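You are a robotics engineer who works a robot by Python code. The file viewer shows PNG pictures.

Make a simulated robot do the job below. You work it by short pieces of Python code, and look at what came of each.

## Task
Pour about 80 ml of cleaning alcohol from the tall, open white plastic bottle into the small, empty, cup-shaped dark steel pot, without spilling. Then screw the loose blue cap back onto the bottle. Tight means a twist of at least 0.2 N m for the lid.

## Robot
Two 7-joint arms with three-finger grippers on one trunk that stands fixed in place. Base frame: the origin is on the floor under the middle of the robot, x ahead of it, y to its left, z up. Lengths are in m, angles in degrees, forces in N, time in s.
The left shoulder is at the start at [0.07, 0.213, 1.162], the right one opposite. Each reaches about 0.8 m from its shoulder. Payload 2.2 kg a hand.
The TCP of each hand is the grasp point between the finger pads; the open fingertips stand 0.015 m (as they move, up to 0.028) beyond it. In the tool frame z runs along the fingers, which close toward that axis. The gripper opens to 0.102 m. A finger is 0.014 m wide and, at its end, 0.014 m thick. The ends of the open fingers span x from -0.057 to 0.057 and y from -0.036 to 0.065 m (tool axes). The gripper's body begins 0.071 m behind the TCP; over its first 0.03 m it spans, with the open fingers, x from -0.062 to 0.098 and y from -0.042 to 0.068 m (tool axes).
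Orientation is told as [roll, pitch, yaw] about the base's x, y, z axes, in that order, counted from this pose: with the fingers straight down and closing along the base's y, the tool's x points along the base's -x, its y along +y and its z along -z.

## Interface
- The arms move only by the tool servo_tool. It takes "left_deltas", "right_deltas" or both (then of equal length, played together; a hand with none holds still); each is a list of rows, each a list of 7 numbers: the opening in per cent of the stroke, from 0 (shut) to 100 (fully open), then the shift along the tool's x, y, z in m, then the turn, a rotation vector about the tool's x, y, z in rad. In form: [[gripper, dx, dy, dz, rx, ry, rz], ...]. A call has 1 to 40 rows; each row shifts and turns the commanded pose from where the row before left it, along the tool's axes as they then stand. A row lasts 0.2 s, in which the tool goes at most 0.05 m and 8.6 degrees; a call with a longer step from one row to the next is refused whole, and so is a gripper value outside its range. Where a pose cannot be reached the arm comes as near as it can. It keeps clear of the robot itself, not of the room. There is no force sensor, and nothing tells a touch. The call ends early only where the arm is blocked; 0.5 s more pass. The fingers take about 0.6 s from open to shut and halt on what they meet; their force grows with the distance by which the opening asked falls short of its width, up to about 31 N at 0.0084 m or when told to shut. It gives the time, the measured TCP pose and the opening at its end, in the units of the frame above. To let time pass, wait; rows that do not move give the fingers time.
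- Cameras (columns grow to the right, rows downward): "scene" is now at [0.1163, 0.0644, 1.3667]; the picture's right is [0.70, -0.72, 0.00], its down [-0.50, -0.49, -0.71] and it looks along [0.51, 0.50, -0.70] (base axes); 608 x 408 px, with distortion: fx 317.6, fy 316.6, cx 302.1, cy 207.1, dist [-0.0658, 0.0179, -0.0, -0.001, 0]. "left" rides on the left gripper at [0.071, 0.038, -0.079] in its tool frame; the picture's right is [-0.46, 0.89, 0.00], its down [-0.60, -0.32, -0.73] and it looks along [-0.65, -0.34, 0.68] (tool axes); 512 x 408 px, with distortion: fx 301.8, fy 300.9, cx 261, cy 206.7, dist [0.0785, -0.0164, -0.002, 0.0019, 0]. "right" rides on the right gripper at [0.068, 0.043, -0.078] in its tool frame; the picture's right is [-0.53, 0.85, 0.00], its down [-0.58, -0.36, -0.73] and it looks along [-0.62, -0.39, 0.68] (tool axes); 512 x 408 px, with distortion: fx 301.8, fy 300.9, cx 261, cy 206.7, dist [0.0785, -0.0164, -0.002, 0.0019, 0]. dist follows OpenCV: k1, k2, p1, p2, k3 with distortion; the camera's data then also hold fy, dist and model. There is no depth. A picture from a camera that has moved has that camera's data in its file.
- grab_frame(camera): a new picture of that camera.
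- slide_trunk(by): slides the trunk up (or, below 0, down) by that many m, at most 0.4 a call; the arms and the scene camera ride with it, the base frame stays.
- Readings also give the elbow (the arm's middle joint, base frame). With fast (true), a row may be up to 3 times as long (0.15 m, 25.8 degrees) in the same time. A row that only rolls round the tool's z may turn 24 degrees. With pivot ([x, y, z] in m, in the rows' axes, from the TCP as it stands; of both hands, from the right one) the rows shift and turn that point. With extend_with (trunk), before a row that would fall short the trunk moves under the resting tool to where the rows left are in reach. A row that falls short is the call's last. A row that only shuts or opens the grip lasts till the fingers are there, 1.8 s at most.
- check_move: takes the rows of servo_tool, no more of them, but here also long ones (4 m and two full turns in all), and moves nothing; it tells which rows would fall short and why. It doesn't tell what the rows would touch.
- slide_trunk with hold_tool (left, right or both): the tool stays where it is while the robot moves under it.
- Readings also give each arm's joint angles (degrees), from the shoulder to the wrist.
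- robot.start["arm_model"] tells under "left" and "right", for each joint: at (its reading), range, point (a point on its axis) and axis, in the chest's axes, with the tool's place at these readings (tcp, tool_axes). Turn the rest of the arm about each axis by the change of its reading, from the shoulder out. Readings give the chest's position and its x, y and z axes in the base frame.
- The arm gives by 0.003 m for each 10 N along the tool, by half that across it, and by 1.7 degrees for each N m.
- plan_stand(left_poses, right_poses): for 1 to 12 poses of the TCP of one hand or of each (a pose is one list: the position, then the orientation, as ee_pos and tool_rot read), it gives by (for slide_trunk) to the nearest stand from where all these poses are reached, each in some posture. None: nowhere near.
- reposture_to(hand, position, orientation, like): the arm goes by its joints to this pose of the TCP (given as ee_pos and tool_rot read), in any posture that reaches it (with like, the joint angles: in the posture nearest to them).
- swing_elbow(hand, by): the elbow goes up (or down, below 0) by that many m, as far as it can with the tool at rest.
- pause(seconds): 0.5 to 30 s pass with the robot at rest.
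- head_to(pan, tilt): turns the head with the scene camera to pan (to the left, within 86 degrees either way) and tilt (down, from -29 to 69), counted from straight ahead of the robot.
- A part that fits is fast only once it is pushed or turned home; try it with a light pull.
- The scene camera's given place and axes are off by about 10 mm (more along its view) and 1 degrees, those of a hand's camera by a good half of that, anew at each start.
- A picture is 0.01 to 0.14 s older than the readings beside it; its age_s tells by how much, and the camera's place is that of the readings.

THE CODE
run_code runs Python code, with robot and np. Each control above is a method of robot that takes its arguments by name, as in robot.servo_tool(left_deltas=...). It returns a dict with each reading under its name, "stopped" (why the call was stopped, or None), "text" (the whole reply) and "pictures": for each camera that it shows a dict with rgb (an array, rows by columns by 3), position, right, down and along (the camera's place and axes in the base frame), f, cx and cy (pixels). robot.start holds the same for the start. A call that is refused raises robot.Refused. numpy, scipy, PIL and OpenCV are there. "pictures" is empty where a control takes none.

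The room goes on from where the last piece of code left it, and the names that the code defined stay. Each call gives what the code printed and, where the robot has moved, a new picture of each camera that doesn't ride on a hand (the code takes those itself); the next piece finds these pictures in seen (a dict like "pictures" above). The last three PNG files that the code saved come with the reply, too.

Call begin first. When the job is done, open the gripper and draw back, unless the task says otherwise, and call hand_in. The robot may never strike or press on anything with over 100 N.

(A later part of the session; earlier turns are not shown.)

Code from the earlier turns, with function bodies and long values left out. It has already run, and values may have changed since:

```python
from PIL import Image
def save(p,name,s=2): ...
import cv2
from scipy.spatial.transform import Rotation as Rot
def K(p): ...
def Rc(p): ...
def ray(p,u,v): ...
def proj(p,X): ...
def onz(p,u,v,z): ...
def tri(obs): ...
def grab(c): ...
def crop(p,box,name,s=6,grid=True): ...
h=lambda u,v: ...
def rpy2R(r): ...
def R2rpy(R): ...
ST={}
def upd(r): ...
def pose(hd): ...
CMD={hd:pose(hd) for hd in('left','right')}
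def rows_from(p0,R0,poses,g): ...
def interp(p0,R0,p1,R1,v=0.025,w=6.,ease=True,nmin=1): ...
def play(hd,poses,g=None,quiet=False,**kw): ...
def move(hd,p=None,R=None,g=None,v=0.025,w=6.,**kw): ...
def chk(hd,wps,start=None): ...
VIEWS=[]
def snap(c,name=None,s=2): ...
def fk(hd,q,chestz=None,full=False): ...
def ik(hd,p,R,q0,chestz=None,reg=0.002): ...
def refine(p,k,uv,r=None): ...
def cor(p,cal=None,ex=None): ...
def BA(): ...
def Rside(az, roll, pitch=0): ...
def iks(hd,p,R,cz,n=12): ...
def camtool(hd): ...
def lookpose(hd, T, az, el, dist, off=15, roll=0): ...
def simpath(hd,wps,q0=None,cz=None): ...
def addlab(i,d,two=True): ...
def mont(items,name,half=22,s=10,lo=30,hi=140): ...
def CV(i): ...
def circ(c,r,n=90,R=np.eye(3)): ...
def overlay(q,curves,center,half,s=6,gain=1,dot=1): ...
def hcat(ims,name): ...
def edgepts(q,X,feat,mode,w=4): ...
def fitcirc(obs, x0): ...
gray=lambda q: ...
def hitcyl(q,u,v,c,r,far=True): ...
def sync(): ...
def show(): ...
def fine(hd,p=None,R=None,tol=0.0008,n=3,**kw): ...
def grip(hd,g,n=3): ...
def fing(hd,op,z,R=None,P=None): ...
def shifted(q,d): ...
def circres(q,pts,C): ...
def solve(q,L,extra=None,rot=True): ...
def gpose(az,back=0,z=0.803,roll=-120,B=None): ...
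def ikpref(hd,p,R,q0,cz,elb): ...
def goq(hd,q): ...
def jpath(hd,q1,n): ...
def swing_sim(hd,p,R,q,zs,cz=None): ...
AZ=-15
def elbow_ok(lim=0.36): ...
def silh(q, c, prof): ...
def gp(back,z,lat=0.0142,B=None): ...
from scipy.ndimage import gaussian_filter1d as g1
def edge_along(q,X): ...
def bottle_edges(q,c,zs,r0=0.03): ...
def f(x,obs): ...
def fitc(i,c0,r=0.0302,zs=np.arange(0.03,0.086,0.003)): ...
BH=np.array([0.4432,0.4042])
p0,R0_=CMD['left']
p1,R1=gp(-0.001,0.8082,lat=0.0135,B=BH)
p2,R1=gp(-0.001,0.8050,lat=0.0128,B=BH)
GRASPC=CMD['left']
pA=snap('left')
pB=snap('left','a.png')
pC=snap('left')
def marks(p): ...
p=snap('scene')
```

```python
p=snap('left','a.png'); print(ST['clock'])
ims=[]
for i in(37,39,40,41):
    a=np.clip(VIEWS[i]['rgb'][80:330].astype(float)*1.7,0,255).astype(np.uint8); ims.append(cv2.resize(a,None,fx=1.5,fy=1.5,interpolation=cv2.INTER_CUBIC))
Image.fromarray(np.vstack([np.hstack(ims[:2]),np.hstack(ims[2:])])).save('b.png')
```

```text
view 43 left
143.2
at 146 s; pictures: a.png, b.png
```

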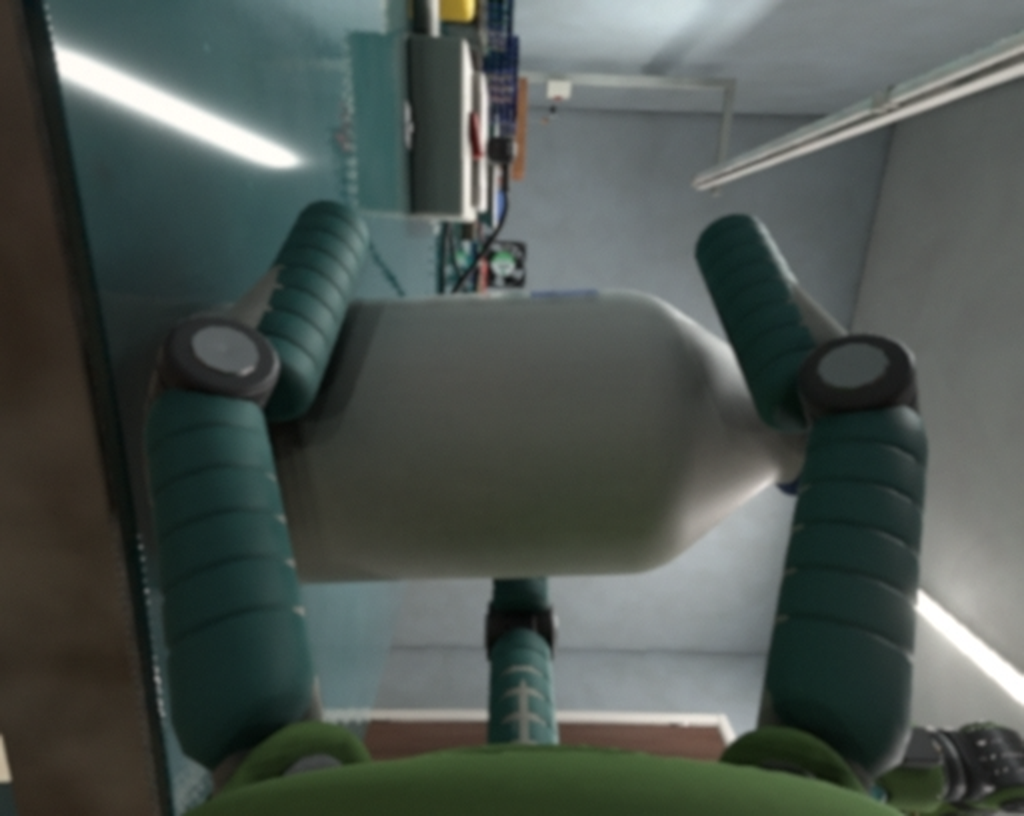

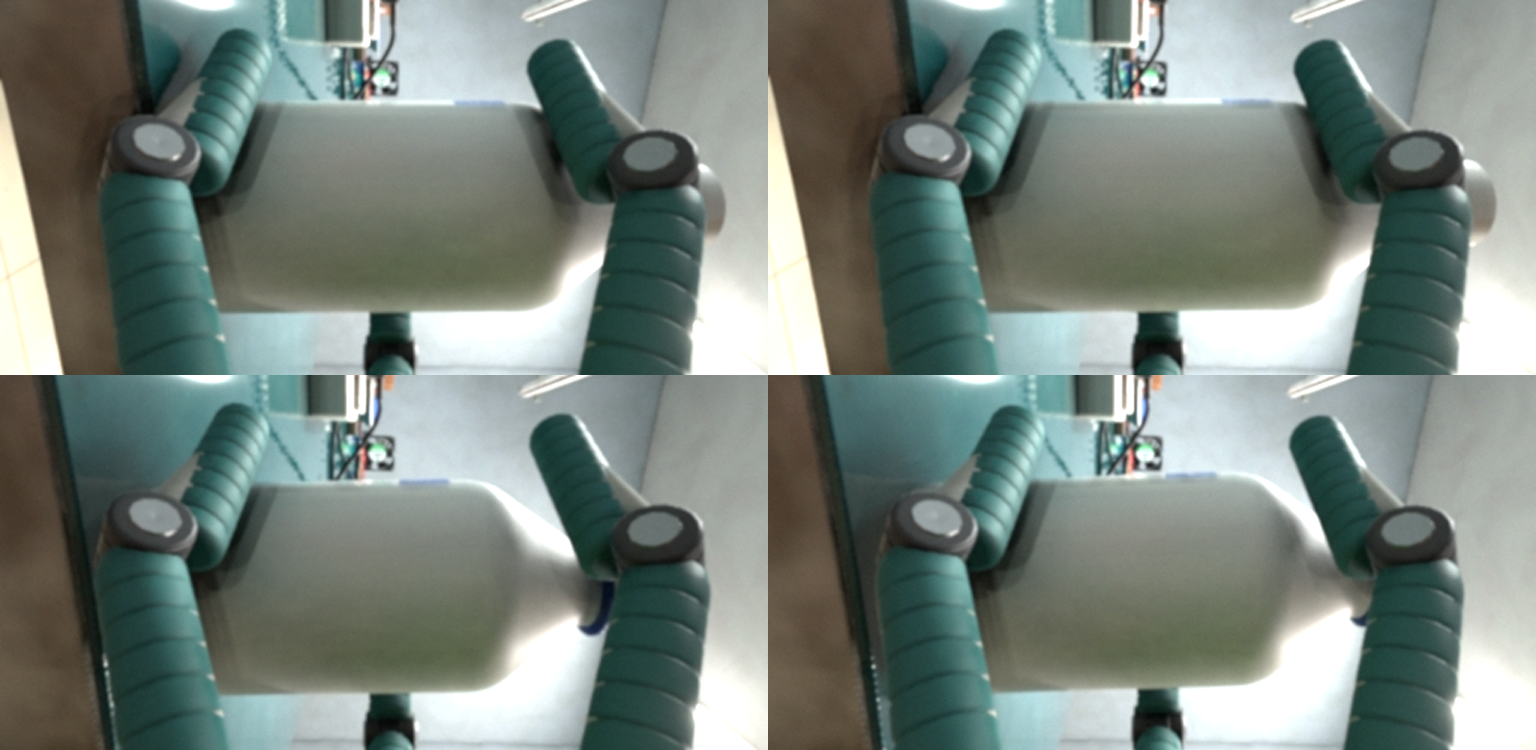

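```python
r=upd(robot.pause(seconds=0.5)); print(r['text'])
for k in range(2):
    r=upd(robot.servo_tool(left_deltas=[[69.0,0,0,0.0001*(1-2*k),0,0,0]])); print(ST['clock'],ST['left_opening'],ST['left_ee_pos'],ST['left_tool_rot'])
    p=snap('left'); print(marks(p))
print(r['text'])
```

```text
clock: 148.1
left_ee_pos: [0.4491, 0.4144, 0.8172]
left_tool_rot: [90.2, -30.5, -104.9]
left_opening: 0.0759
left_joint angles: [-0.2, 11.5, 43.0, 54.3, -66.9, 66.2, 0.0]
left_elbow: [0.0919, 0.2943, 0.9725]
right_ee_pos: [0.3811, -0.201, 1.1197]
right_tool_rot: [-0.2, -0.1, 45.0]
right_opening: 0.0991
right_joint angles: [98.1, 56.6, -84.7, 125.2, -79.6, 97.3, -155.4]
right_elbow: [0.2578, -0.4519, 1.2935]
trunk travel left (down, up): [-0.8, 0.14]
chest position: [-0.001, -0.0002, 1.2628]
chest axes: [[1.0, 0.0, 0.0], [0.0, 1.0, 0.0], [0.0, 0.0, 1.0]]
head pan, tilt: [45.1, 58.0]
148.5 0.0759 [0.4491, 0.4145, 0.8172] [90.2, -30.5, -104.9]
view 44 left
[151, 290, 143, 289, 154, 282, 490]
149.1 0.0759 [0.4491, 0.4145, 0.8172] [90.2, -30.5, -104.9]
view 45 left
[151, 290, 143, 289, 154, 282, 492]
clock: 149.1
left_ee_pos: [0.4491, 0.4145, 0.8172]
left_tool_rot: [90.2, -30.5, -104.9]
left_opening: 0.0759
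left_joint angles: [-0.2, 11.5, 43.0, 54.3, -66.9, 66.2, 0.0]
left_elbow: [0.0888, 0.2931, 0.9719]
right_ee_pos: [0.3811, -0.201, 1.1197]
right_tool_rot: [-0.2, -0.1, 45.0]
right_opening: 0.0991
right_joint angles: [98.1, 56.6, -84.7, 125.2, -79.6, 97.3, -155.4]
right_elbow: [0.2578, -0.4519, 1.2935]
left joints allow a turn about the tool's z of: [170.0, -180.0]
trunk travel left (down, up): [-0.8, 0.14]
chest position: [-0.001, -0.0002, 1.2628]
chest axes: [[1.0, 0.0, 0.0], [0.0, 1.0, 0.0], [0.0, 0.0, 1.0]]
head pan, tilt: [45.1, 58.0]
at 149 s; pictures: scene
```

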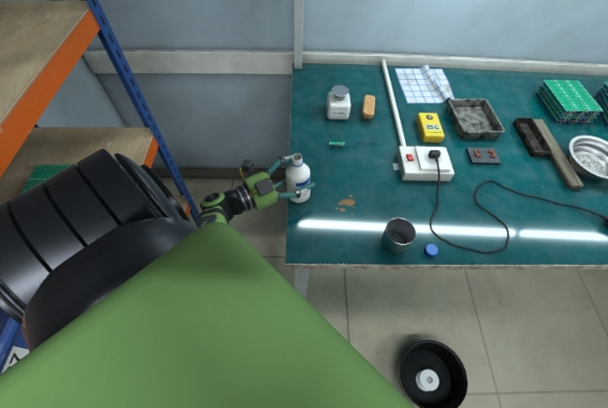

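```python
def band(p):
    a=p['rgb'].astype(float); b=(a[...,2]-a[...,0])[138:165,230:380]; pr=b.max(0); pr=g1(pr,1); th=(np.percentile(pr,95)+np.percentile(pr,30))/2
    idx=np.where(pr>th)[0]; return (int(idx.min()+230),int(idx.max()+230)) if len(idx) else None
def strip(ids,name,box=(110,125,500,310),gain=1.7,s=2):
    ims=[cv2.resize(np.clip(VIEWS[i]['rgb'][box[1]:box[3],box[0]:box[2]].astype(float)*gain,0,255).astype(np.uint8),None,fx=s,fy=s,interpolation=cv2.INTER_CUBIC) for i in ids]
    if len(ims)%2: ims.append(ims[0]*0)
    Image.fromarray(np.vstack([np.hstack(ims[k:k+2]) for k in range(0,len(ims),2)])).save(name)
n0=len(VIEWS)-1
for k in range(2):
    move('left',CMD['left'][0]+[0,0,0.002]); p=snap('left'); print(band(p),marks(p))
upd(robot.pause(seconds=1)); p=snap('left'); print(band(p),marks(p),ST['left_opening'])
strip(range(n0,n0+4),'a.png')
```

```text
left t 151.9 pos [0.4485 0.4163 0.8195] rpy [90.2, -30.5, -104.9] err mm [ 1.  -0.  -0.5] deg [-0.5 -0.   0.2] open 0.0759 q [-0.7, 11.4, 43.0, 55.3, -66.9, 66.1, 0.5] elb [0.0873, 0.2905, 0.9711] chest 1.2628
view 46 left
(232, 297) [151, 290, 143, 289, 154, 282, 493]
left t 152.7 pos [0.4484 0.4142 0.8205] rpy [90.2, -30.5, -104.9] err mm [ 0.9 -2.1 -1.5] deg [-0.5 -0.   0.2] open 0.0759 q [-0.8, 11.3, 42.9, 55.8, -66.9, 65.8, 0.9] elb [0.0873, 0.2905, 0.9711] chest 1.2628
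view 47 left
(232, 376) [151, 290, 143, 289, 154, 282, 490]
view 48 left
(232, 379) [151, 290, 143, 289, 154, 282, 492] 0.0759
at 154 s; pictures: scene, a.png
```

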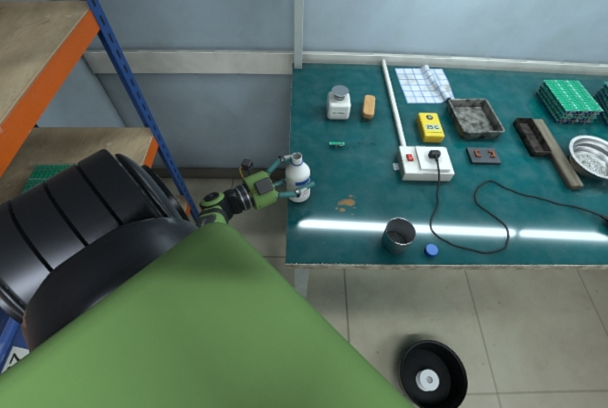

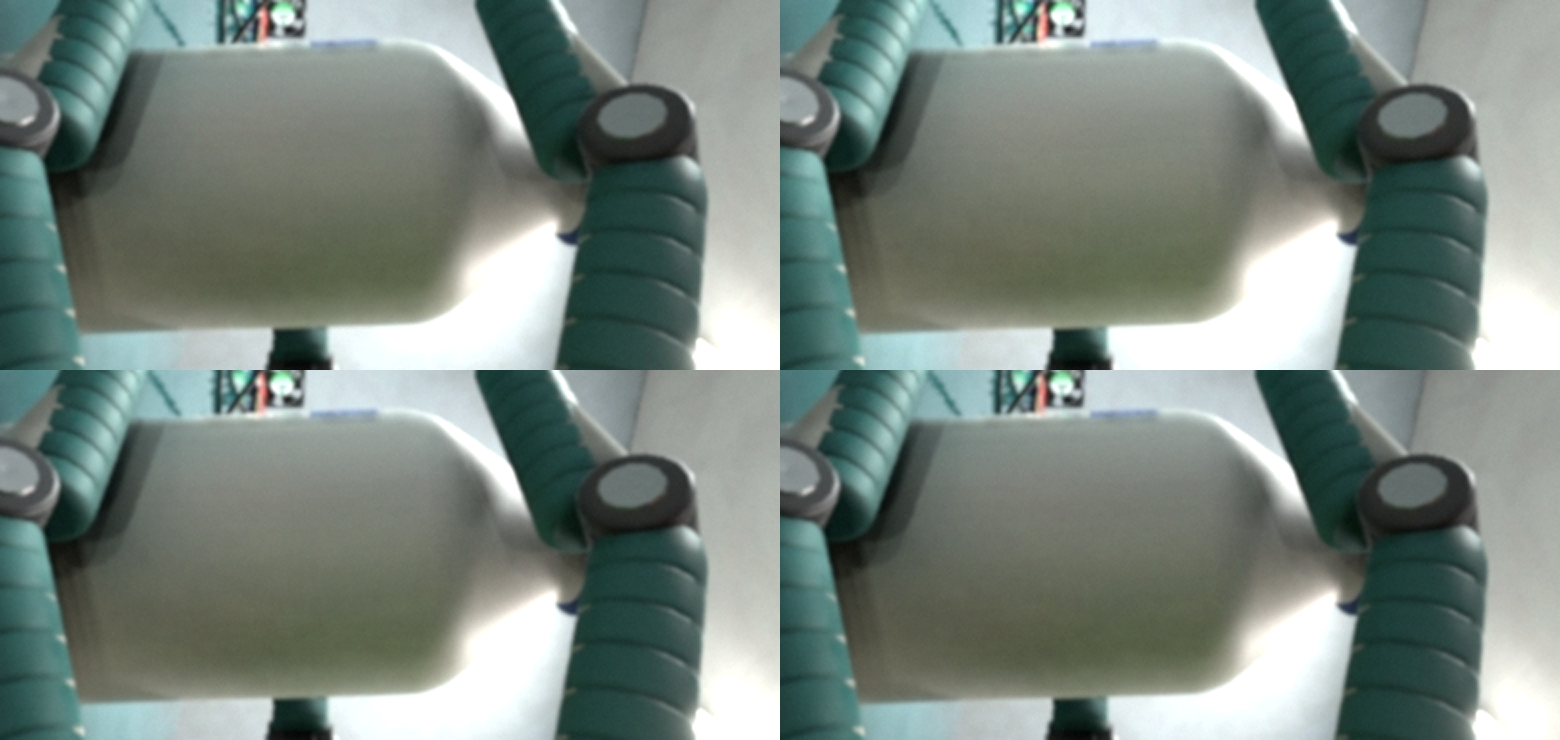

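```python
move('left',CMD['left'][0]-[0,0,0.0045],v=0.002)
for g in(77,81,85): grip('left',g,2)
snap('left','a.png')
grip('left',92,2); snap('left','b.png'); x=fitc(len(VIEWS)-1,BH,zs=np.arange(0.04,0.086,0.003))
p=snap('scene'); crop(p,(200,110,360,230),'c.png',6)
```

```text
left t 157.2 pos [0.448  0.4147 0.8173] rpy [90.2, -30.5, -104.9] err mm [ 0.5 -1.6 -0.2] deg [-0.5 -0.   0.2] open 0.0759 q [-0.4, 11.5, 42.9, 54.4, -66.7, 66.2, 0.0] elb [0.0899, 0.2916, 0.969] chest 1.2628
left grip 77 opening 0.0768 pos [0.448, 0.4145, 0.8175] [90.2, -30.5, -104.9]
left grip 81 opening 0.0811 pos [0.4472, 0.4157, 0.8174] [90.3, -30.0, -105.0]
left grip 85 opening 0.0851 pos [0.4483, 0.4161, 0.8162] [90.3, -30.0, -105.0]
view 49 left
left grip 92 opening 0.0921 pos [0.4482, 0.416, 0.8161] [90.3, -30.0, -105.0]
view 50 left
50 [0.4415 0.4049] ahead -0.0036 right 0.0125
view 51 scene
at 160 s; pictures: scene, a.png, b.png, c.png
```

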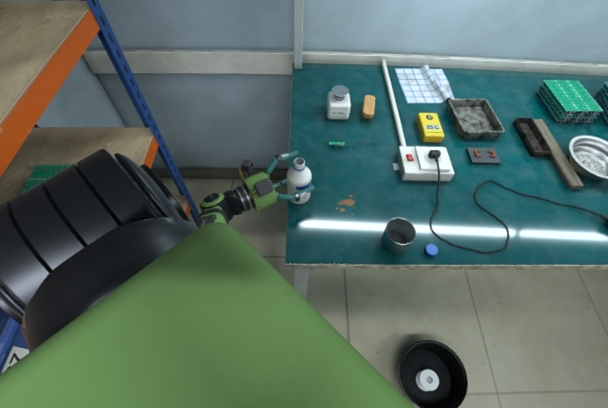

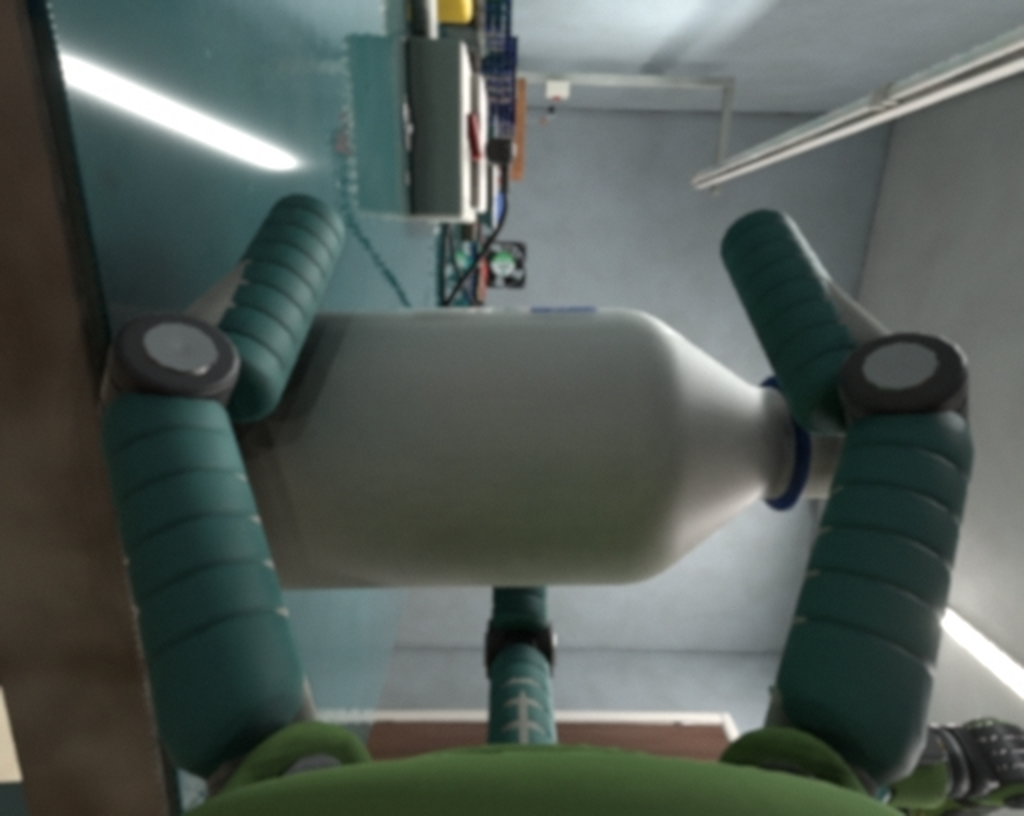

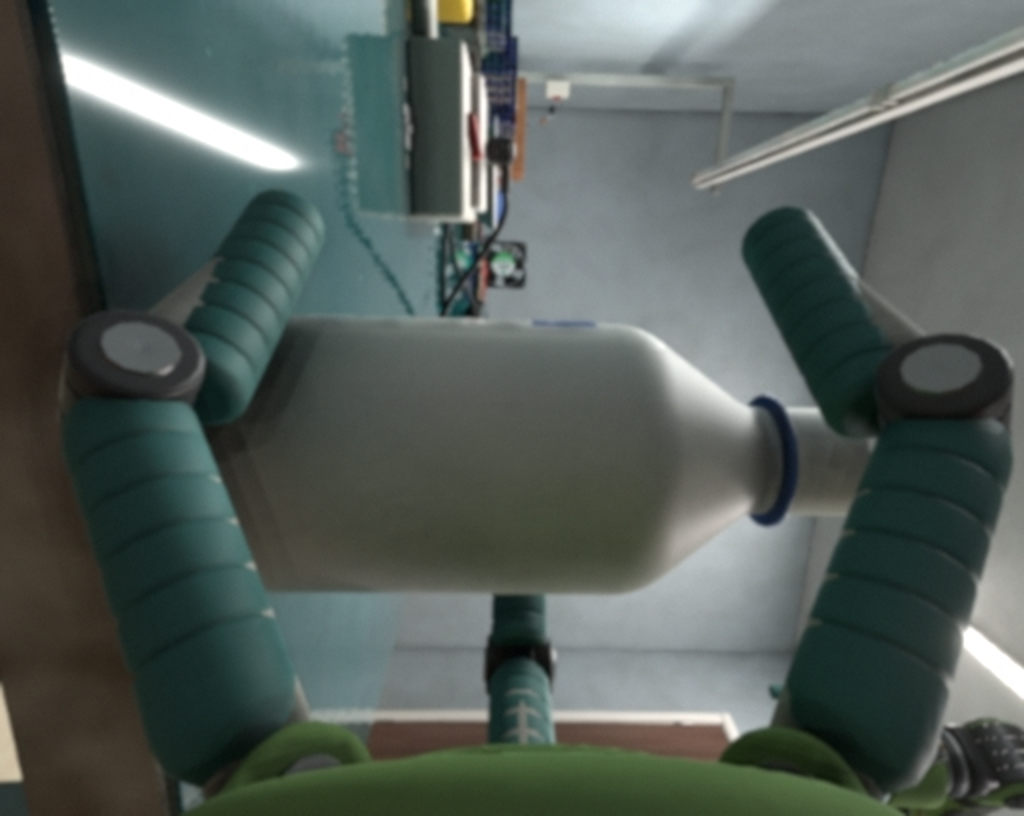

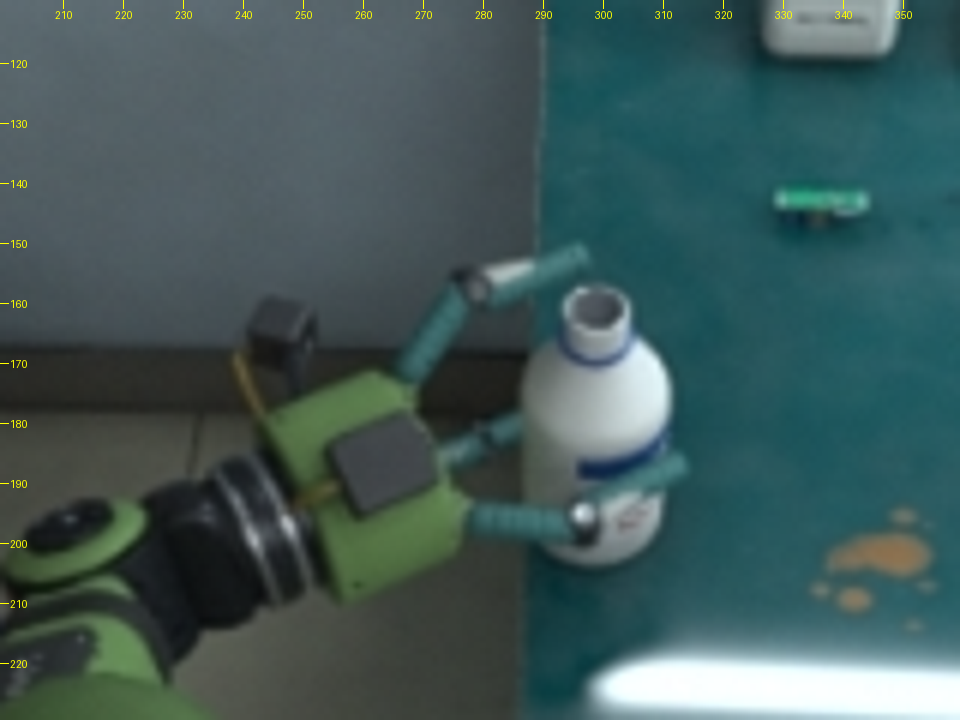

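```python
a=np.radians(AZ); FW=np.array([np.cos(a),np.sin(a),0]); RT=np.array([np.sin(a),-np.cos(a),0])
base=GRASPC[0]+RT*0.005+FW*0.001; RG=GRASPC[1]
move('left',[base[0],base[1],0.816],RG,quiet=True)
move('left',[base[0],base[1],0.808],RG,v=0.004)
grip('left',87,2)
move('left',[base[0],base[1],0.804],RG,v=0.004)
snap('left'); n=len(VIEWS)-1
def rowsedge(i):
    g=VIEWS[i]['rgb'].astype(float); out=[]
    for u,lo,hi in[(195,138,170),(320,138,170),(195,275,305),(310,275,305)]:
        pr=np.linalg.norm(g1(g[:,u-8:u+9].mean(1),1,axis=0,order=1),axis=1); k=lo+np.argmax(pr[lo:hi]); y=pr[k-1:k+2]; out.append(round(float(k+0.5*(y[0]-y[2])/(y[0]-2*y[1]+y[2])),1))
    return out
for i in(35,36,37,50,n): print(i,rowsedge(i))
strip([35,n],'a.png')
for i in range(28,41):
    P,R=VIEWS[i]['tool']; print(i,(R.T@(VIEWS[i]['position']-P)).round(4))
```

```text
left t 162.1 pos [0.4483 0.4099 0.8078] rpy [90.4, -30.0, -105.0] err mm [ 1.1 -1.3 -0.2] deg [-0.1 -0.3  0.2] open 0.0921 q [0.5, 11.4, 43.0, 51.4, -66.1, 67.1, -3.1] elb [0.0938, 0.2918, 0.97] chest 1.2628
left grip 87 opening 0.0873 pos [0.4478, 0.4091, 0.8078] [90.4, -30.0, -105.0]
left t 163.7 pos [0.4471 0.4093 0.8045] rpy [90.4, -30.1, -105.0] err mm [-0.1 -1.9  0.5] deg [-0.2 -0.3  0.2] open 0.0871 q [1.2, 11.9, 43.1, 49.0, -65.7, 67.9, -4.5] elb [0.0952, 0.2972, 0.9725] chest 1.2628
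view 52 left
35 [148.3, 149.9, 288.4, 290.1]
36 [149.3, 150.4, 288.6, 290.1]
37 [149.2, 147.1, 288.0, 287.1]
50 [160.2, 163.3, 295.6, 295.9]
52 [149.2, 149.8, 289.4, 290.8]
28 [ 0.0712  0.0389 -0.0769]
29 [ 0.0706  0.0381 -0.0809]
30 [ 0.0712  0.0369 -0.0789]
31 [ 0.0738  0.0373 -0.079 ]
32 [ 0.072   0.0374 -0.0774]
Traceback (most recent call last):
  File "code53", line 17, in <module>
    P,R=VIEWS[i]['tool']; print(i,(R.T@(VIEWS[i]['position']-P)).round(4))
        ~~~~~~~~^^^^^^^^
KeyError: 'tool'
at 164 s; pictures: scene, a.png
```

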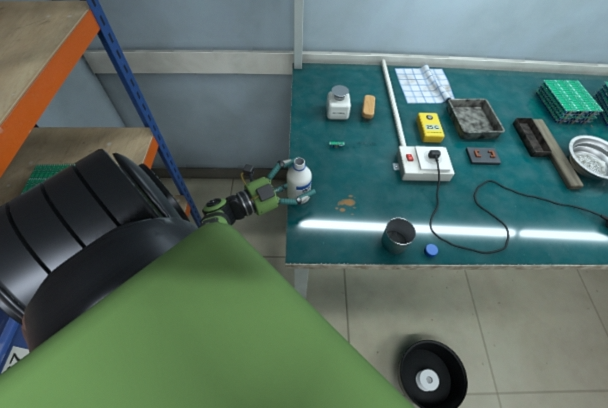

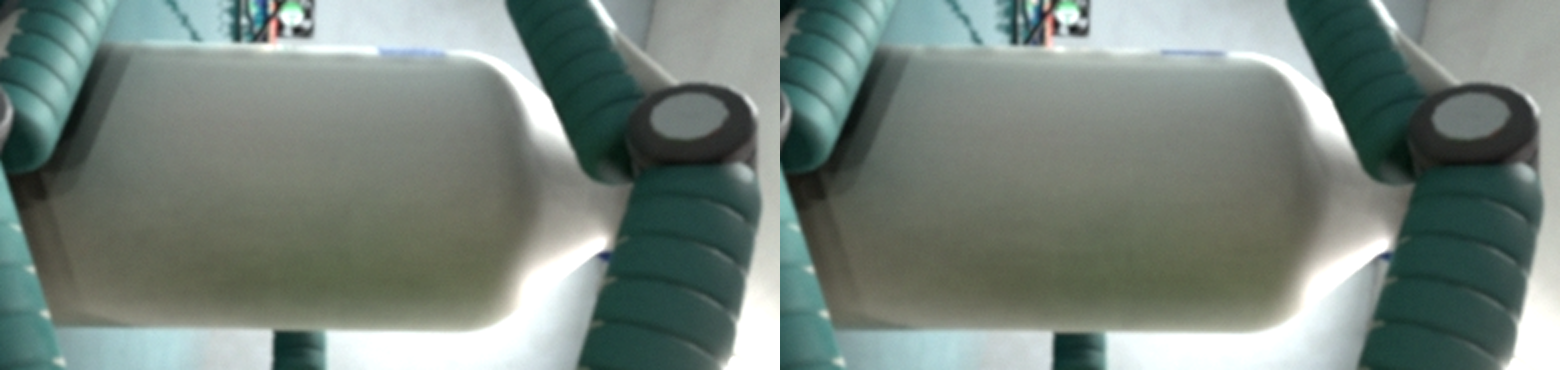

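```python
NOM={}
for hd in('left','right'):
    vs=[v for v in VIEWS if v['cam']==hd]
    offs=np.array([v['tool'][1].T@(v['position']-v['tool'][0]) for v in vs]); Rm=Rot.from_matrix([v['tool'][1].T@Rc(v) for v in vs])
    NOM[hd]=(offs.mean(0),Rm.mean().as_matrix()); print(hd,len(vs),offs.mean(0).round(4),offs.std(0).round(4),np.degrees((Rm*Rm.mean().inv()).as_rotvec()).std(0).round(2))
def toolof(p):
    o,Rn=NOM[p['cam']]; U,_,Vt=np.linalg.svd(Rc(p)); R=U@Vt@Rn.T; return p['position']-R@o,R
for i in(28,29,30,31,32,34,35,36,37,39,40,41,44,45,46,47,48,49,50,52):
    P,R=toolof(VIEWS[i]); print(i,P.round(4),np.degrees(Rot.from_matrix(R@RG.T).as_rotvec()).round(2),VIEWS[i]['tool'][0])
```

```text
left 37 [ 0.0717  0.0375 -0.0788] [0.0008 0.0009 0.0012] [0.09 0.07 0.08]
right 6 [ 0.0697  0.043  -0.0785] [0.0007 0.0003 0.0008] [0.06 0.04 0.12]
28 [0.3648 0.4397 0.8698] [-0.03 -0.12 -0.34] [0.363  0.44   0.8682]
29 [0.3626 0.4383 0.8203] [-0.07  0.12 -0.28] [0.3647 0.4382 0.8193]
30 [0.402  0.4292 0.8161] [0.01 0.09 0.07] [0.4024 0.4299 0.8162]
31 [0.4309 0.4222 0.8112] [0.05 0.02 0.13] [0.4306 0.4204 0.8123]
32 [0.4458 0.4177 0.8115] [0.04 0.02 0.22] [0.4444 0.4178 0.8116]
34 [0.4477 0.4169 0.8068] [ 0.06 -0.02  0.25] [0.4477 0.4164 0.8075]
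35 [0.4472 0.4153 0.8042] [ 0.08 -0.    0.21] [0.4468 0.4164 0.8046]
36 [0.4482 0.4161 0.8031] [ 0.   -0.1   0.11] [0.4478 0.4171 0.8034]
37 [0.4462 0.4165 0.8028] [-0.22 -0.28  0.2 ] [0.4475 0.4172 0.8033]
39 [0.4463 0.4168 0.803 ] [-0.42  0.01  0.22] [0.4476 0.4176 0.8034]
40 [0.4473 0.4148 0.8165] [-0.5   0.11  0.18] [0.449  0.4145 0.817 ]
41 [0.4473 0.4148 0.8166] [-0.53  0.11  0.18] [0.449  0.4144 0.8172]
44 [0.4473 0.4149 0.8166] [-0.48  0.08  0.18] [0.4491 0.4145 0.8172]
45 [0.4473 0.4149 0.8166] [-0.48  0.08  0.18] [0.4491 0.4145 0.8172]
46 [0.4486 0.4145 0.8199] [-0.5   0.01  0.11] [0.4485 0.4163 0.8195]
47 [0.4485 0.4143 0.8206] [-0.42  0.06  0.19] [0.4484 0.4142 0.8205]
48 [0.4484 0.4143 0.8207] [-0.43  0.06  0.2 ] [0.4483 0.4141 0.8205]
49 [0.4483 0.4157 0.8173] [-0.2  -0.26  0.19] [0.4483 0.4161 0.8162]
50 [0.4482 0.4156 0.8172] [-0.21 -0.25  0.19] [0.4482 0.416  0.8161]
52 [0.4464 0.4085 0.8037] [-0.23 -0.32  0.26] [0.4471 0.4093 0.8045]
at 164 s; pictures: none, as the robot has not moved
```

```python
grip('left',83.5,2)
move('left',CMD['left'][0]-[0,0,0.0025]); snap('left')
grip('left',73,3); upd(robot.pause(seconds=1.5)); print(ST['left_opening']); snap('left')
GRASPC=CMD['left']; GRASP=toolof(VIEWS[-1])
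move('left',CMD['left'][0]+[0,0,0.004],v=0.002); snap('left')
upd(robot.pause(seconds=1)); print(ST['left_opening']); snap('left')
n=len(VIEWS)
for i in range(n-4,n): print(i,rowsedge(i),toolof(VIEWS[i])[0].round(4))
strip(range(n-4,n),'a.png',box=(110,125,510,310))
```

```text
left grip 83.5 opening 0.0828 pos [0.4471, 0.4096, 0.8045] [90.4, -30.1, -105.0]
left t 165.1 pos [0.4482 0.4086 0.8017] rpy [90.5, -30.0, -105.0] err mm [ 1.  -2.6  0.2] deg [-0.1 -0.4  0.3] open 0.0828 q [1.5, 12.0, 43.1, 48.1, -65.7, 68.0, -5.2] elb [0.0986, 0.2956, 0.9723] chest 1.2628
view 53 left
left grip 73 opening 0.0782 pos [0.4457, 0.4104, 0.8016] [90.0, -30.1, -105.1]
0.0782
view 54 left
left t 168.8 pos [0.4475 0.4106 0.8049] rpy [90.2, -30.2, -105.2] err mm [ 0.3 -0.6 -0.6] deg [-0.2 -0.1 -0.1] open 0.0782 q [0.8, 12.0, 42.6, 49.9, -65.9, 67.5, -3.7] elb [0.0929, 0.2955, 0.9732] chest 1.2628
view 55 left
0.0782
view 56 left
53 [149.7, 150.7, 290.4, 291.6] [0.4461 0.4099 0.802 ]
54 [150.3, 146.9, 289.9, 288.3] [0.4466 0.4095 0.8012]
55 [150.1, 146.9, 289.9, 288.3] [0.4469 0.4092 0.8049]
56 [150.2, 146.9, 289.9, 288.3] [0.4468 0.4093 0.8048]
at 170 s; pictures: scene, a.png
```

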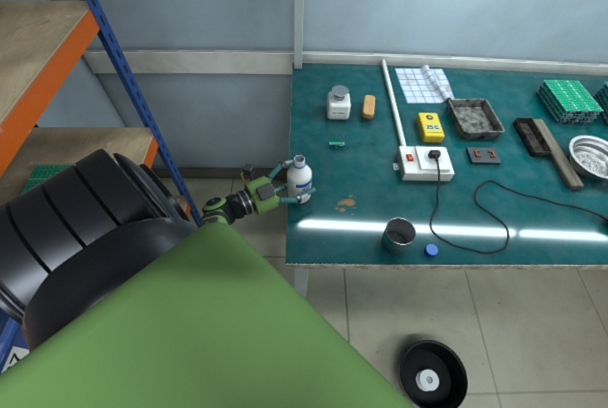

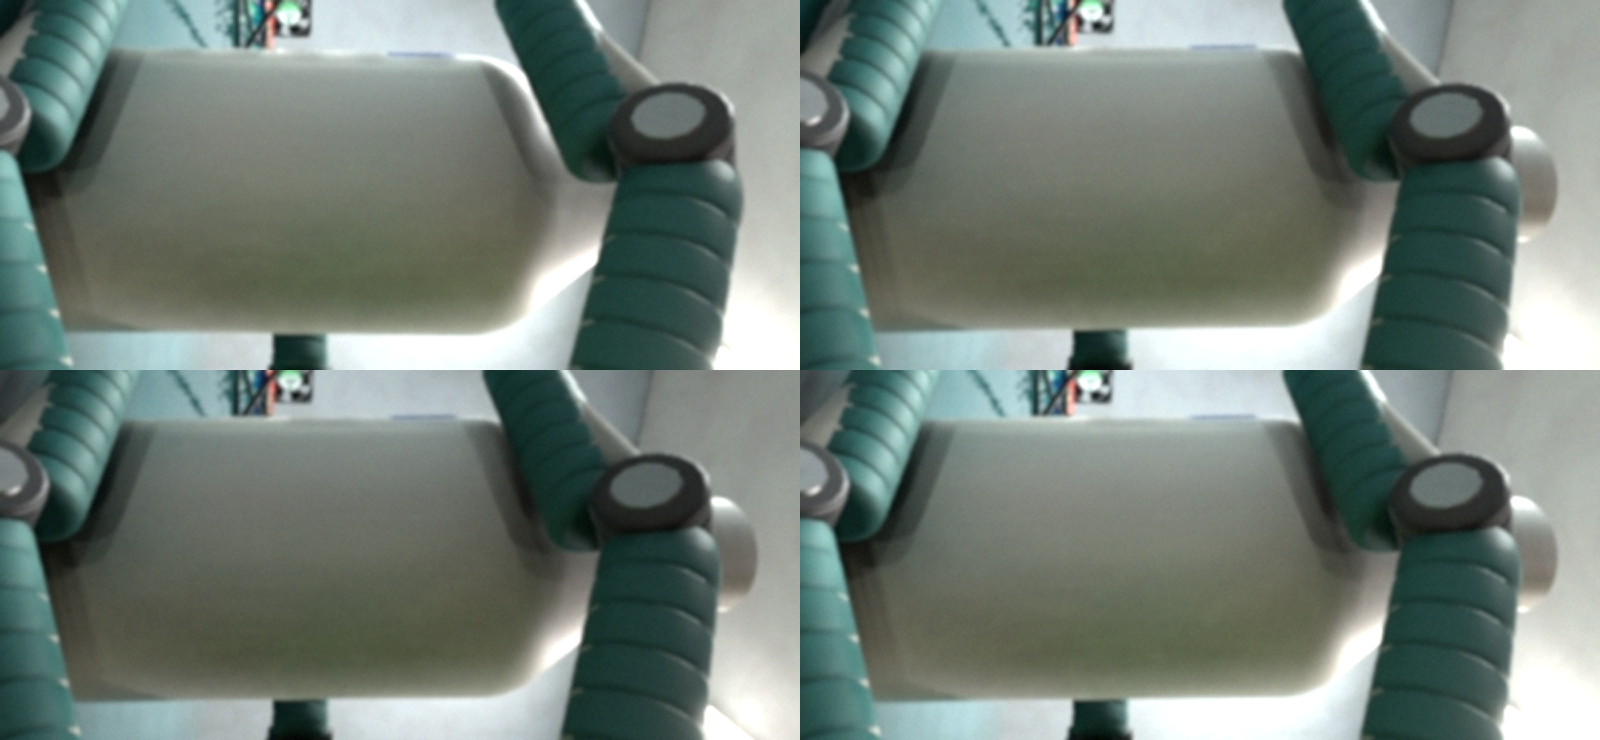

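```python
REF=VIEWS[56]
def slip(p,ref=None):
    ref=REF if ref is None else ref
    # neck end position (axial) and silhouette rows
    def neck(p):
        g=p['rgb'].astype(float)[205:232].mean(0); pr=np.linalg.norm(g1(g,1,axis=0,order=1),axis=1); k=478+np.argmax(pr[478:500]); y=pr[k-1:k+2]; return round(float(k+0.5*(y[0]-y[2])/(y[0]-2*y[1]+y[2])),1)
    return neck(p),neck(ref)
p0=CMD['left'][0].copy()
for d,v in[(0.008,0.002),(0.002,0.002),(0.012,0.004)]:
    move('left',p0+[0,0,d]-FW*0+RT*d/2,v=v); p=snap('left'); print(rowsedge(len(VIEWS)-1),slip(p))
```

```text
left t 171.4 pos [0.4477 0.4081 0.814 ] rpy [90.1, -30.2, -105.1] err mm [1.6 0.7 0.5] deg [-0.2 -0.  -0. ] open 0.0782 q [-0.8, 10.9, 42.2, 54.6, -66.3, 66.0, -1.1] elb [0.0867, 0.2894, 0.9698] chest 1.2628
view 57 left
[150.2, 146.9, 289.8, 288.3] (487.6, 487.5)
left t 172.7 pos [0.4483 0.4087 0.8086] rpy [90.2, -30.2, -105.1] err mm [ 1.4 -1.6  1.1] deg [-0.2 -0.1  0. ] open 0.0782 q [0.3, 11.6, 42.4, 51.5, -65.9, 66.9, -2.8] elb [0.0918, 0.2966, 0.9744] chest 1.2628
view 58 left
[150.3, 146.9, 289.9, 288.3] (487.5, 487.5)
left t 173.9 pos [0.446  0.4042 0.8172] rpy [90.1, -30.2, -105.1] err mm [ 0.4 -1.2 -0.3] deg [-0.2 -0.  -0. ] open 0.0782 q [-1.7, 10.2, 41.9, 56.8, -66.3, 65.1, -0.1] elb [0.0841, 0.2865, 0.9699] chest 1.2628
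view 59 left
[150.4, 146.8, 289.8, 288.3] (487.5, 487.5)
at 174 s; pictures: scene
```

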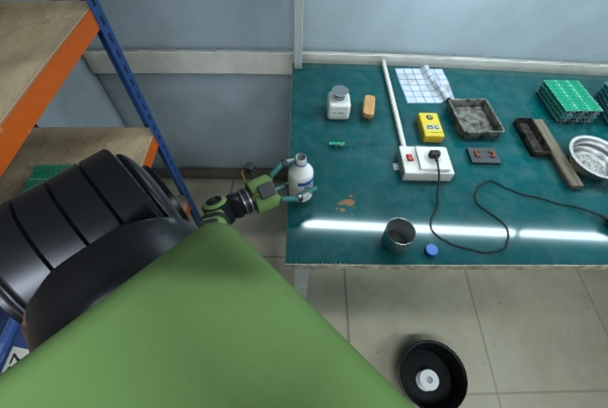

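```python
PROF=np.array([(0.002,0.026),(0.005,0.0289),(0.088,0.0289),(0.094,0.0265),(0.118,0.0101),(0.138,0.0101)])
def volume(theta,head=0.0,prof=PROF):
    # ml that stay in the bottle at tilt theta with the surface 'head' above the lip
    t=np.radians(theta); z=np.linspace(prof[0,0],prof[-1,0],600); r=np.interp(z,prof[:,0],prof[:,1])
    hl=prof[-1,0]*np.cos(t)-prof[-1,1]*np.sin(t)+head
    d=np.clip((z*np.cos(t)-hl)/np.sin(t)/r,-1,1)
    return np.trapezoid(r*r*(np.arccos(d)-d*np.sqrt(1-d*d)),z)*1e6
def vup(hh,prof=PROF):
    z=np.linspace(prof[0,0],hh,400); return np.trapezoid(np.pi*np.interp(z,prof[:,0],prof[:,1])**2,z)*1e6
print('upright',[(hh,round(vup(hh),1)) for hh in(0.025,0.056,0.1,0.138)])
print([(t,round(volume(t),1)) for t in range(70,100,2)])
wp=[([0.46,0.34,0.83],RG),([0.46,0.26,0.83],RG)]
simpath('left',wp); print(chk('left',wp))
move('left',[0.455,0.37,0.828],v=0.008); move('left',[0.46,0.27,0.828],v=0.01); p=snap('left'); print(rowsedge(len(VIEWS)-1),slip(p))
```

```text
upright [(0.025, np.float64(59.6)), (0.056, np.float64(140.9)), (0.1, np.float64(250.7)), (0.138, np.float64(272.7))]
[(70, np.float64(230.5)), (72, np.float64(220.8)), (74, np.float64(208.5)), (76, np.float64(193.5)), (78, np.float64(177.1)), (80, np.float64(159.8)), (82, np.float64(142.2)), (84, np.float64(124.4)), (86, np.float64(106.7)), (88, np.float64(89.3)), (90, np.float64(72.5)), (92, np.float64(56.4)), (94, np.float64(41.5)), (96, np.float64(28.2)), (98, np.float64(17.2))]
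[ -5.   1.  38.  72. -71.  57.   4.] maxerr 0.0 elbow [0.064 0.236 0.961] max y-x 0.188
[ -9.  -9.  34.  80. -74.  52.   1.] maxerr 0.0 elbow [0.048 0.18  0.962] max y-x 0.153
every row is in reach
left t 175.7 pos [0.4565 0.3687 0.8291] rpy [90.1, -30.2, -105.1] err mm [ 1.5 -1.3  1.1] deg [-0.2 -0.  -0. ] open 0.0782 q [-3.8, 4.4, 40.7, 67.2, -70.1, 60.8, 3.9] elb [0.0734, 0.2544, 0.9607] chest 1.2617
left t 179.0 pos [0.4593 0.2682 0.8277] rpy [90.0, -30.2, -105.1] err mm [-0.7 -1.8 -0.3] deg [-0.2  0.1 -0.1] open 0.0782 q [-7.7, -8.9, 35.5, 78.9, -75.2, 53.9, 1.8] elb [0.0514, 0.1823, 0.9617] chest 1.2619
view 60 left
[147.7, 146.8, 288.8, 288.1] (487.5, 487.5)
at 179 s; pictures: scene
```

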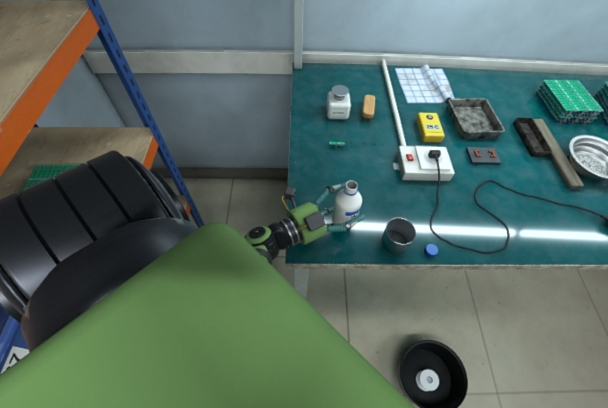

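```python
keep=CMD['left']
r=upd(robot.swing_elbow(hand='left',by=0.02)); print(r['stopped'],ST['left_elbow'],ST['left_joint angles'],ST['left_ee_pos'],ST['left_opening'])
r=upd(robot.slide_trunk(by=-0.11,hold_tool='left')); print(r['stopped']); show()
p=snap('left'); print(rowsedge(len(VIEWS)-1),slip(p),toolof(p)[0].round(4),keep[0])
pr=snap('right'); CMD['right']=toolof(pr); print(CMD['right'][0])
```

```text
None [0.0158, 0.3008, 0.9763] [-16.0, 16.7, 0.2, 79.1, -19.4, 31.9, -26.8] [0.4594, 0.2683, 0.8282] 0.0782
None
left [0.4611, 0.2693, 0.8291] [90.1, -30.2, -105.1] 0.0782 [-24.5, 26.3, 0.3, 107.4, -17.1, 11.6, -19.1] [-0.0152, 0.3472, 0.8976]
right [0.3824, -0.2012, 1.0098] [-0.2, -0.1, 45.0] 0.0991 [97.8, 56.6, -84.5, 125.3, -79.8, 97.3, -155.4] [0.258, -0.4499, 1.1823]
chest [-0.0001, -0.0, 1.1548] t 183.2
view 61 left
[147.7, 146.8, 289.0, 288.2] (487.6, 487.5) [0.4592 0.2681 0.8294] [0.46  0.27  0.828]
view 62 right
[ 0.381261   -0.20037222  1.01056066]
at 183 s; pictures: scene
```

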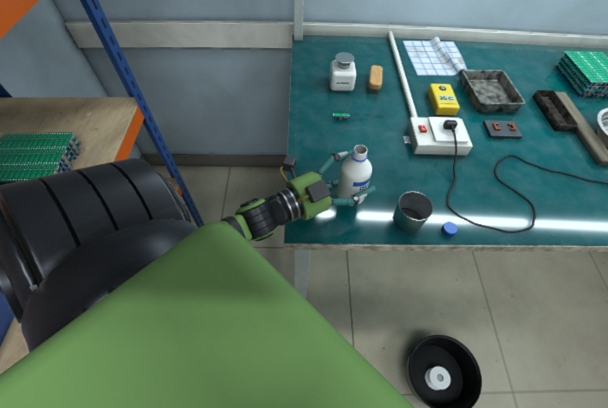

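```python
r=upd(robot.swing_elbow(hand='left',by=-0.035)); print(r['stopped'],ST['left_elbow'],ST['left_joint angles'],ST['left_opening'])
pl=snap('left'); PL,RL=toolof(pl)
MW=PL+RT*0.009+np.array([0,0,0.087]); print(MW)
cands={}
for nm,args in dict(v1=(75,40,0.22,15),v2=(50,68,0.2,12),v3=(20,55,0.22,15),v4=(70,68,0.2,12)).items():
    p,R=lookpose('right',MW,*args); cands[nm]=(p,R); print(nm,p.round(3),R2rpy(R).round(0))
    simpath('right',[([0.42,0.0,1.03],[0,0,45]),(p,R)]); print(chk('right',[([0.42,0.0,1.03],[0,0,45]),(p,R)]))
```

```text
None [-0.0149, 0.256, 0.8637] [-21.8, 6.9, 15.7, 107.9, -74.8, 27.8, 26.6] 0.0782
view 63 left
[0.45705082 0.25945813 0.91589251]
v1 [0.439 0.192 1.009] [-10. -15. 109.]
[ 101.   17.  -85.   99.  -79.   96. -141.] maxerr 0.0 elbow [ 0.362 -0.272  1.209] max y-x -0.634
[ 115.   -5. -107.   96.  -90.   51. -172.] maxerr 6.16 elbow [ 0.343 -0.159  1.272] max y-x -0.502
right hand would fall short: row 2 (row 2: joint 7 at its end (1 is at the shoulder); short by 0.087 m and 29.0 degrees; another posture of the arm reaches the last pose; with extend_with the robot looks for a place from which the rows are in reach)
v2 [0.448 0.248 1.009] [ 7. 11. 83.]
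[ 101.   17.  -85.   99.  -79.   96. -141.] maxerr 0.0 elbow [ 0.362 -0.272  1.209] max y-x -0.634
[  97.  -23.  -85.   57.  -86.   93. -172.] maxerr 8.35 elbow [ 0.334 -0.069  1.188] max y-x -0.403
right hand would fall short: row 2 (row 2: joint 7 at its end (1 is at the shoulder); short by 0.108 m and 17.0 degrees; no clear posture reaches the last pose from here; with extend_with the robot looks for a place from which the rows are in reach)
v3 [0.416 0.244 1.024] [-1. -3. 53.]
[ 101.   17.  -85.   99.  -79.   96. -141.] maxerr 0.0 elbow [ 0.362 -0.272  1.209] max y-x -0.634
[ 104.  -23.  -90.   58.  -79.   85. -151.] maxerr 2.64 elbow [ 0.328 -0.069  1.217] max y-x -0.397
right hand would fall short: row 2 (row 2: joint 2 at its end (1 is at the shoulder); short by 0.039 m and 1.0 degrees; no clear posture reaches the last pose from here; it does with the tool turned by [15.0, 2.0, 1.0] degrees about the base axes; with extend_with the robot looks for a place from which the rows are in reach)
v4 [0.452 0.245 1.009] [  7.  11. 103.]
[ 101.   17.  -85.   99.  -79.   96. -141.] maxerr 0.0 elbow [ 0.362 -0.272  1.209] max y-x -0.634
[ 101.  -23.  -89.   67.  -90.   90. -172.] maxerr 12.02 elbow [ 0.332 -0.069  1.202] max y-x -0.401
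right hand would fall short: row 2 (row 2: joint 7 at its end (1 is at the shoulder); short by 0.137 m and 32.0 degrees; no clear posture reaches the last pose from here; it does with the tool turned by [25.0, -16.0, 1.0] degrees about the base axes; with extend_with the robot looks for a place from which the rows are in reach)
at 185 s; pictures: scene
```

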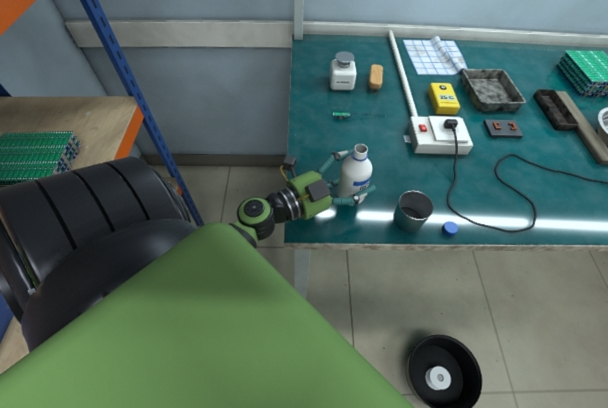

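```python
AZP=-30
Rz=lambda d:Rot.from_euler('z',d,degrees=True).as_matrix()
LP=(np.array([0.43,0.24,0.83]),Rside(AZP,-120))
q=simpath('left',[LP,([0.53,0.23,0.85],Rside(AZP,-120)),([0.55,0.22,0.85],Rside(AZP,-70)),([0.557,0.219,0.85],Rside(AZP,-20))])
MW=LP[0]+np.array([-0.5,-0.866,0])*0.009+[0,0,0.087]
for args in[(20,45,0.22,15),(15,68,0.2,12),(-30,45,0.22,15),(-60,68,0.2,12),(-120,68,0.2,12),(-120,55,0.2,15),(-180,50,0.2,15),(-180,68,0.2,12)]:
    p,R=lookpose('right',MW,*args); y=R2rpy(R)[2]
    q0=[100,0,-90,80,-80,90,-100-(y if y<60 else y-360)]
    q,e=ik('right',p,R,q0); print(args,p.round(3),R2rpy(R).round(0),q.round(0),round(e,2))
```

```text
[-24.  12.  16. 107. -69.  41.  25.] maxerr 0.0 elbow [-0.024  0.285  0.874] max y-x 0.309
[ -6.  17.   8.  97. -77.  35.  35.] maxerr 0.0 elbow [0.067 0.303 0.863] max y-x 0.289
[ -2.  13.   9.  94. -82.  38. -13.] maxerr 0.0 elbow [0.089 0.284 0.858] max y-x 0.227
[ -0.  11.  10.  93. -85.  40. -63.] maxerr 0.0 elbow [0.097 0.274 0.857] max y-x 0.191
(20, 45, 0.22, 15) [0.368 0.211 1.016] [ -7. -11.  53.] [ 105.  -19.  -90.   79.  -88.   85. -134.] 0.0
(15, 68, 0.2, 12) [0.411 0.228 1.01 ] [ 7. 11. 48.] [ 100.  -23.  -90.   50.  -70.   92. -153.] 3.66
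(-30, 45, 0.22, 15) [0.372 0.263 1.016] [ -7. -11.   3.] [106. -23. -90.  72. -87.  85. -88.] 5.11
(-60, 68, 0.2, 12) [0.418 0.245 1.01 ] [  7.  11. -27.] [100. -23. -90.  51. -72.  82. -79.] 0.92
(-120, 68, 0.2, 12) [0.433 0.245 1.01 ] [  7.  11. -87.] [101. -23. -90.  57. -84.  79. -12.] 0.32
(-120, 55, 0.2, 15) [0.441 0.26  1.009] [ -1.  -3. -87.] [101. -23. -90.  54. -80.  84. -15.] 5.38
(-180, 50, 0.2, 15) [0.465 0.232 1.006] [  -4.   -7. -147.] [ 99. -23. -90.  44. -75.  88.  36.] 4.41
(-180, 68, 0.2, 12) [0.441 0.232 1.01 ] [   7.   11. -147.] [101. -23. -90.  61. -92.  86.  52.] 2.02
at 185 s; pictures: none, as the robot has not moved
```

```python
LP=(np.array([0.415,0.185,0.835]),Rside(AZP,-120))
print(chk('left',[LP]))
move('left',*LP,v=0.008,w=2.5); pl=snap('left'); print(slip(pl))
PL,RL=toolof(pl)
MW=PL+np.array([-0.5,-0.866,0])*0.009+[0,0,0.087]
wps=[([0.38,0.0,1.04],rpy2R([0,0,45])),lookpose('right',MW,20,42,0.22,15),lookpose('right',MW,10,68,0.2,12)]
simpath('right',wps); print(chk('right',wps))
move('right',*wps[0]); move('right',*wps[1],v=0.015); snap('right','a.png')
```

```text
every row is in reach
left t 188.6 pos [0.4156 0.1826 0.8361] rpy [90.4, -30.2, -120.1] err mm [ 0.6 -2.4  1.1] deg [-0.3 -0.2  0.1] open 0.0782 q [-27.7, 7.5, 9.5, 114.0, -75.0, 35.6, 25.5] elb [-0.0434, 0.2575, 0.8754] chest 1.1524
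view 64 left
(487.2, 487.5)
[ 103.   18.  -84.  108.  -76.   96. -134.] maxerr 0.0 elbow [ 0.359 -0.277  1.22 ] max y-x -0.636
[ 105.   -8.  -88.  100.  -92.   87. -123.] maxerr 0.0 elbow [ 0.355 -0.143  1.228] max y-x -0.498
[  97.  -21.  -84.   52.  -74.  102. -147.] maxerr 0.0 elbow [ 0.339 -0.078  1.19 ] max y-x -0.417
every row is in reach
right t 191.2 pos [ 3.7970e-01 -8.0000e-04  1.0391e+00] rpy [0.1, 0.2, 44.9] err mm [-0.3 -0.8 -0.9] deg [-0.1  0.2 -0.1] open 0.0991 q [101.6, 17.7, -83.4, 107.7, -76.1, 96.2, -133.5] elb [0.3588, -0.2767, 1.2183] chest 1.153
right t 194.5 pos [0.3491 0.1503 1.0171] rpy [-8.5, -13.5, 53.5] err mm [ 0.2 -1.5 -0.4] deg [-0.2  0.1 -0.1] open 0.0991 q [104.4, -7.7, -87.7, 100.7, -91.8, 87.0, -123.5] elb [0.3563, -0.143, 1.2272] chest 1.1531
view 65 right
at 194 s; pictures: scene, a.png
```

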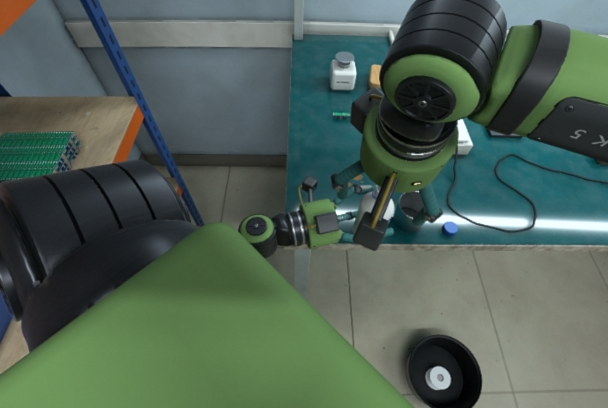

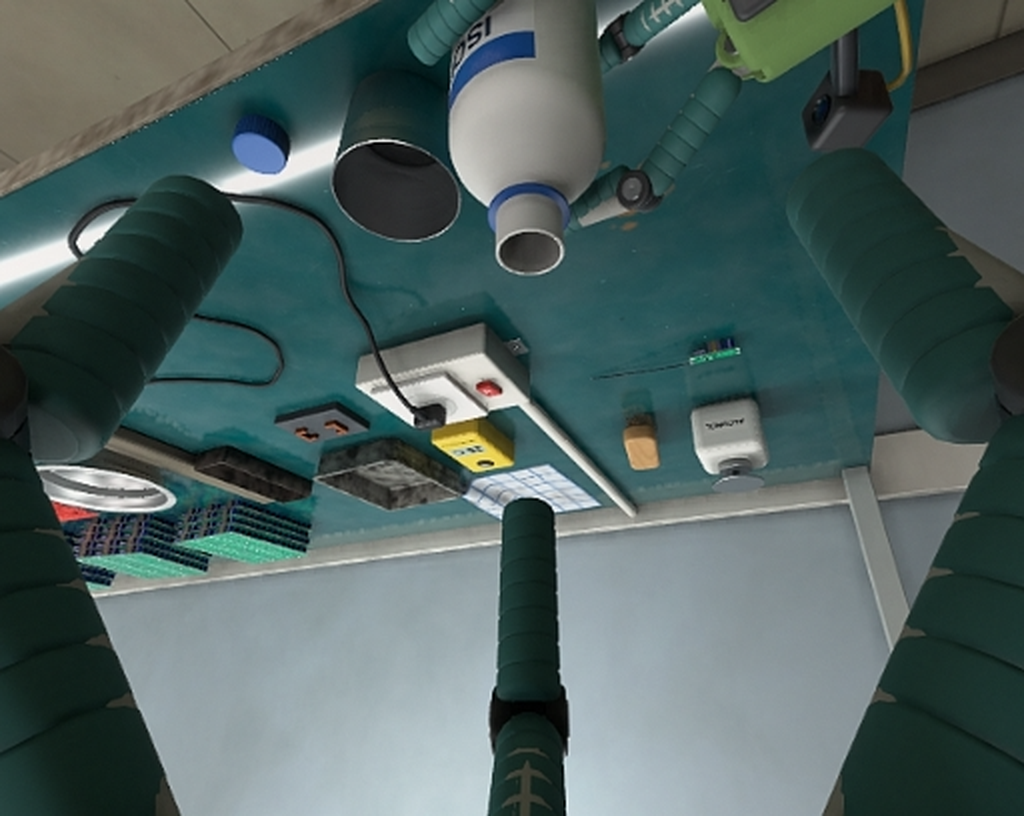

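```python
move('right',*wps[2],v=0.015); p=snap('right'); i1=len(VIEWS)-1
w3=lookpose('right',MW,-60,70,0.19,12); w4=lookpose('right',MW,-75,45,0.21,8)
print(chk('right',[w3])); 
move('right',*w3,v=0.015); snap('right','b.png'); i2=len(VIEWS)-1
ims=[]
for i in(i1,i2):
    q=cor(VIEWS[i]); ims.append(overlay(q,[],MW,30,10,2.0))
hcat(ims,'a.png')
```

```text
right t 196.4 pos [0.3962 0.1713 1.0144] rpy [7.8, 10.6, 43.5] err mm [-0.3 -0.6 -0.7] deg [0.4 0.2 0.3] open 0.0991 q [97.6, -20.3, -85.1, 53.1, -73.3, 101.0, -146.9] elb [0.3423, -0.0807, 1.1917] chest 1.1531
view 66 right
every row is in reach
right t 200.0 pos [0.4062 0.1806 1.0054] rpy [8.3, 12.4, -26.6] err mm [-0.7 -1.3 -0.8] deg [-0.2  0.1  0.1] open 0.0991 q [97.3, -9.3, -87.3, 71.2, -74.3, 82.0, -72.0] elb [0.3639, -0.1375, 1.1904] chest 1.1531
view 67 right
at 200 s; pictures: scene, b.png, a.png
```

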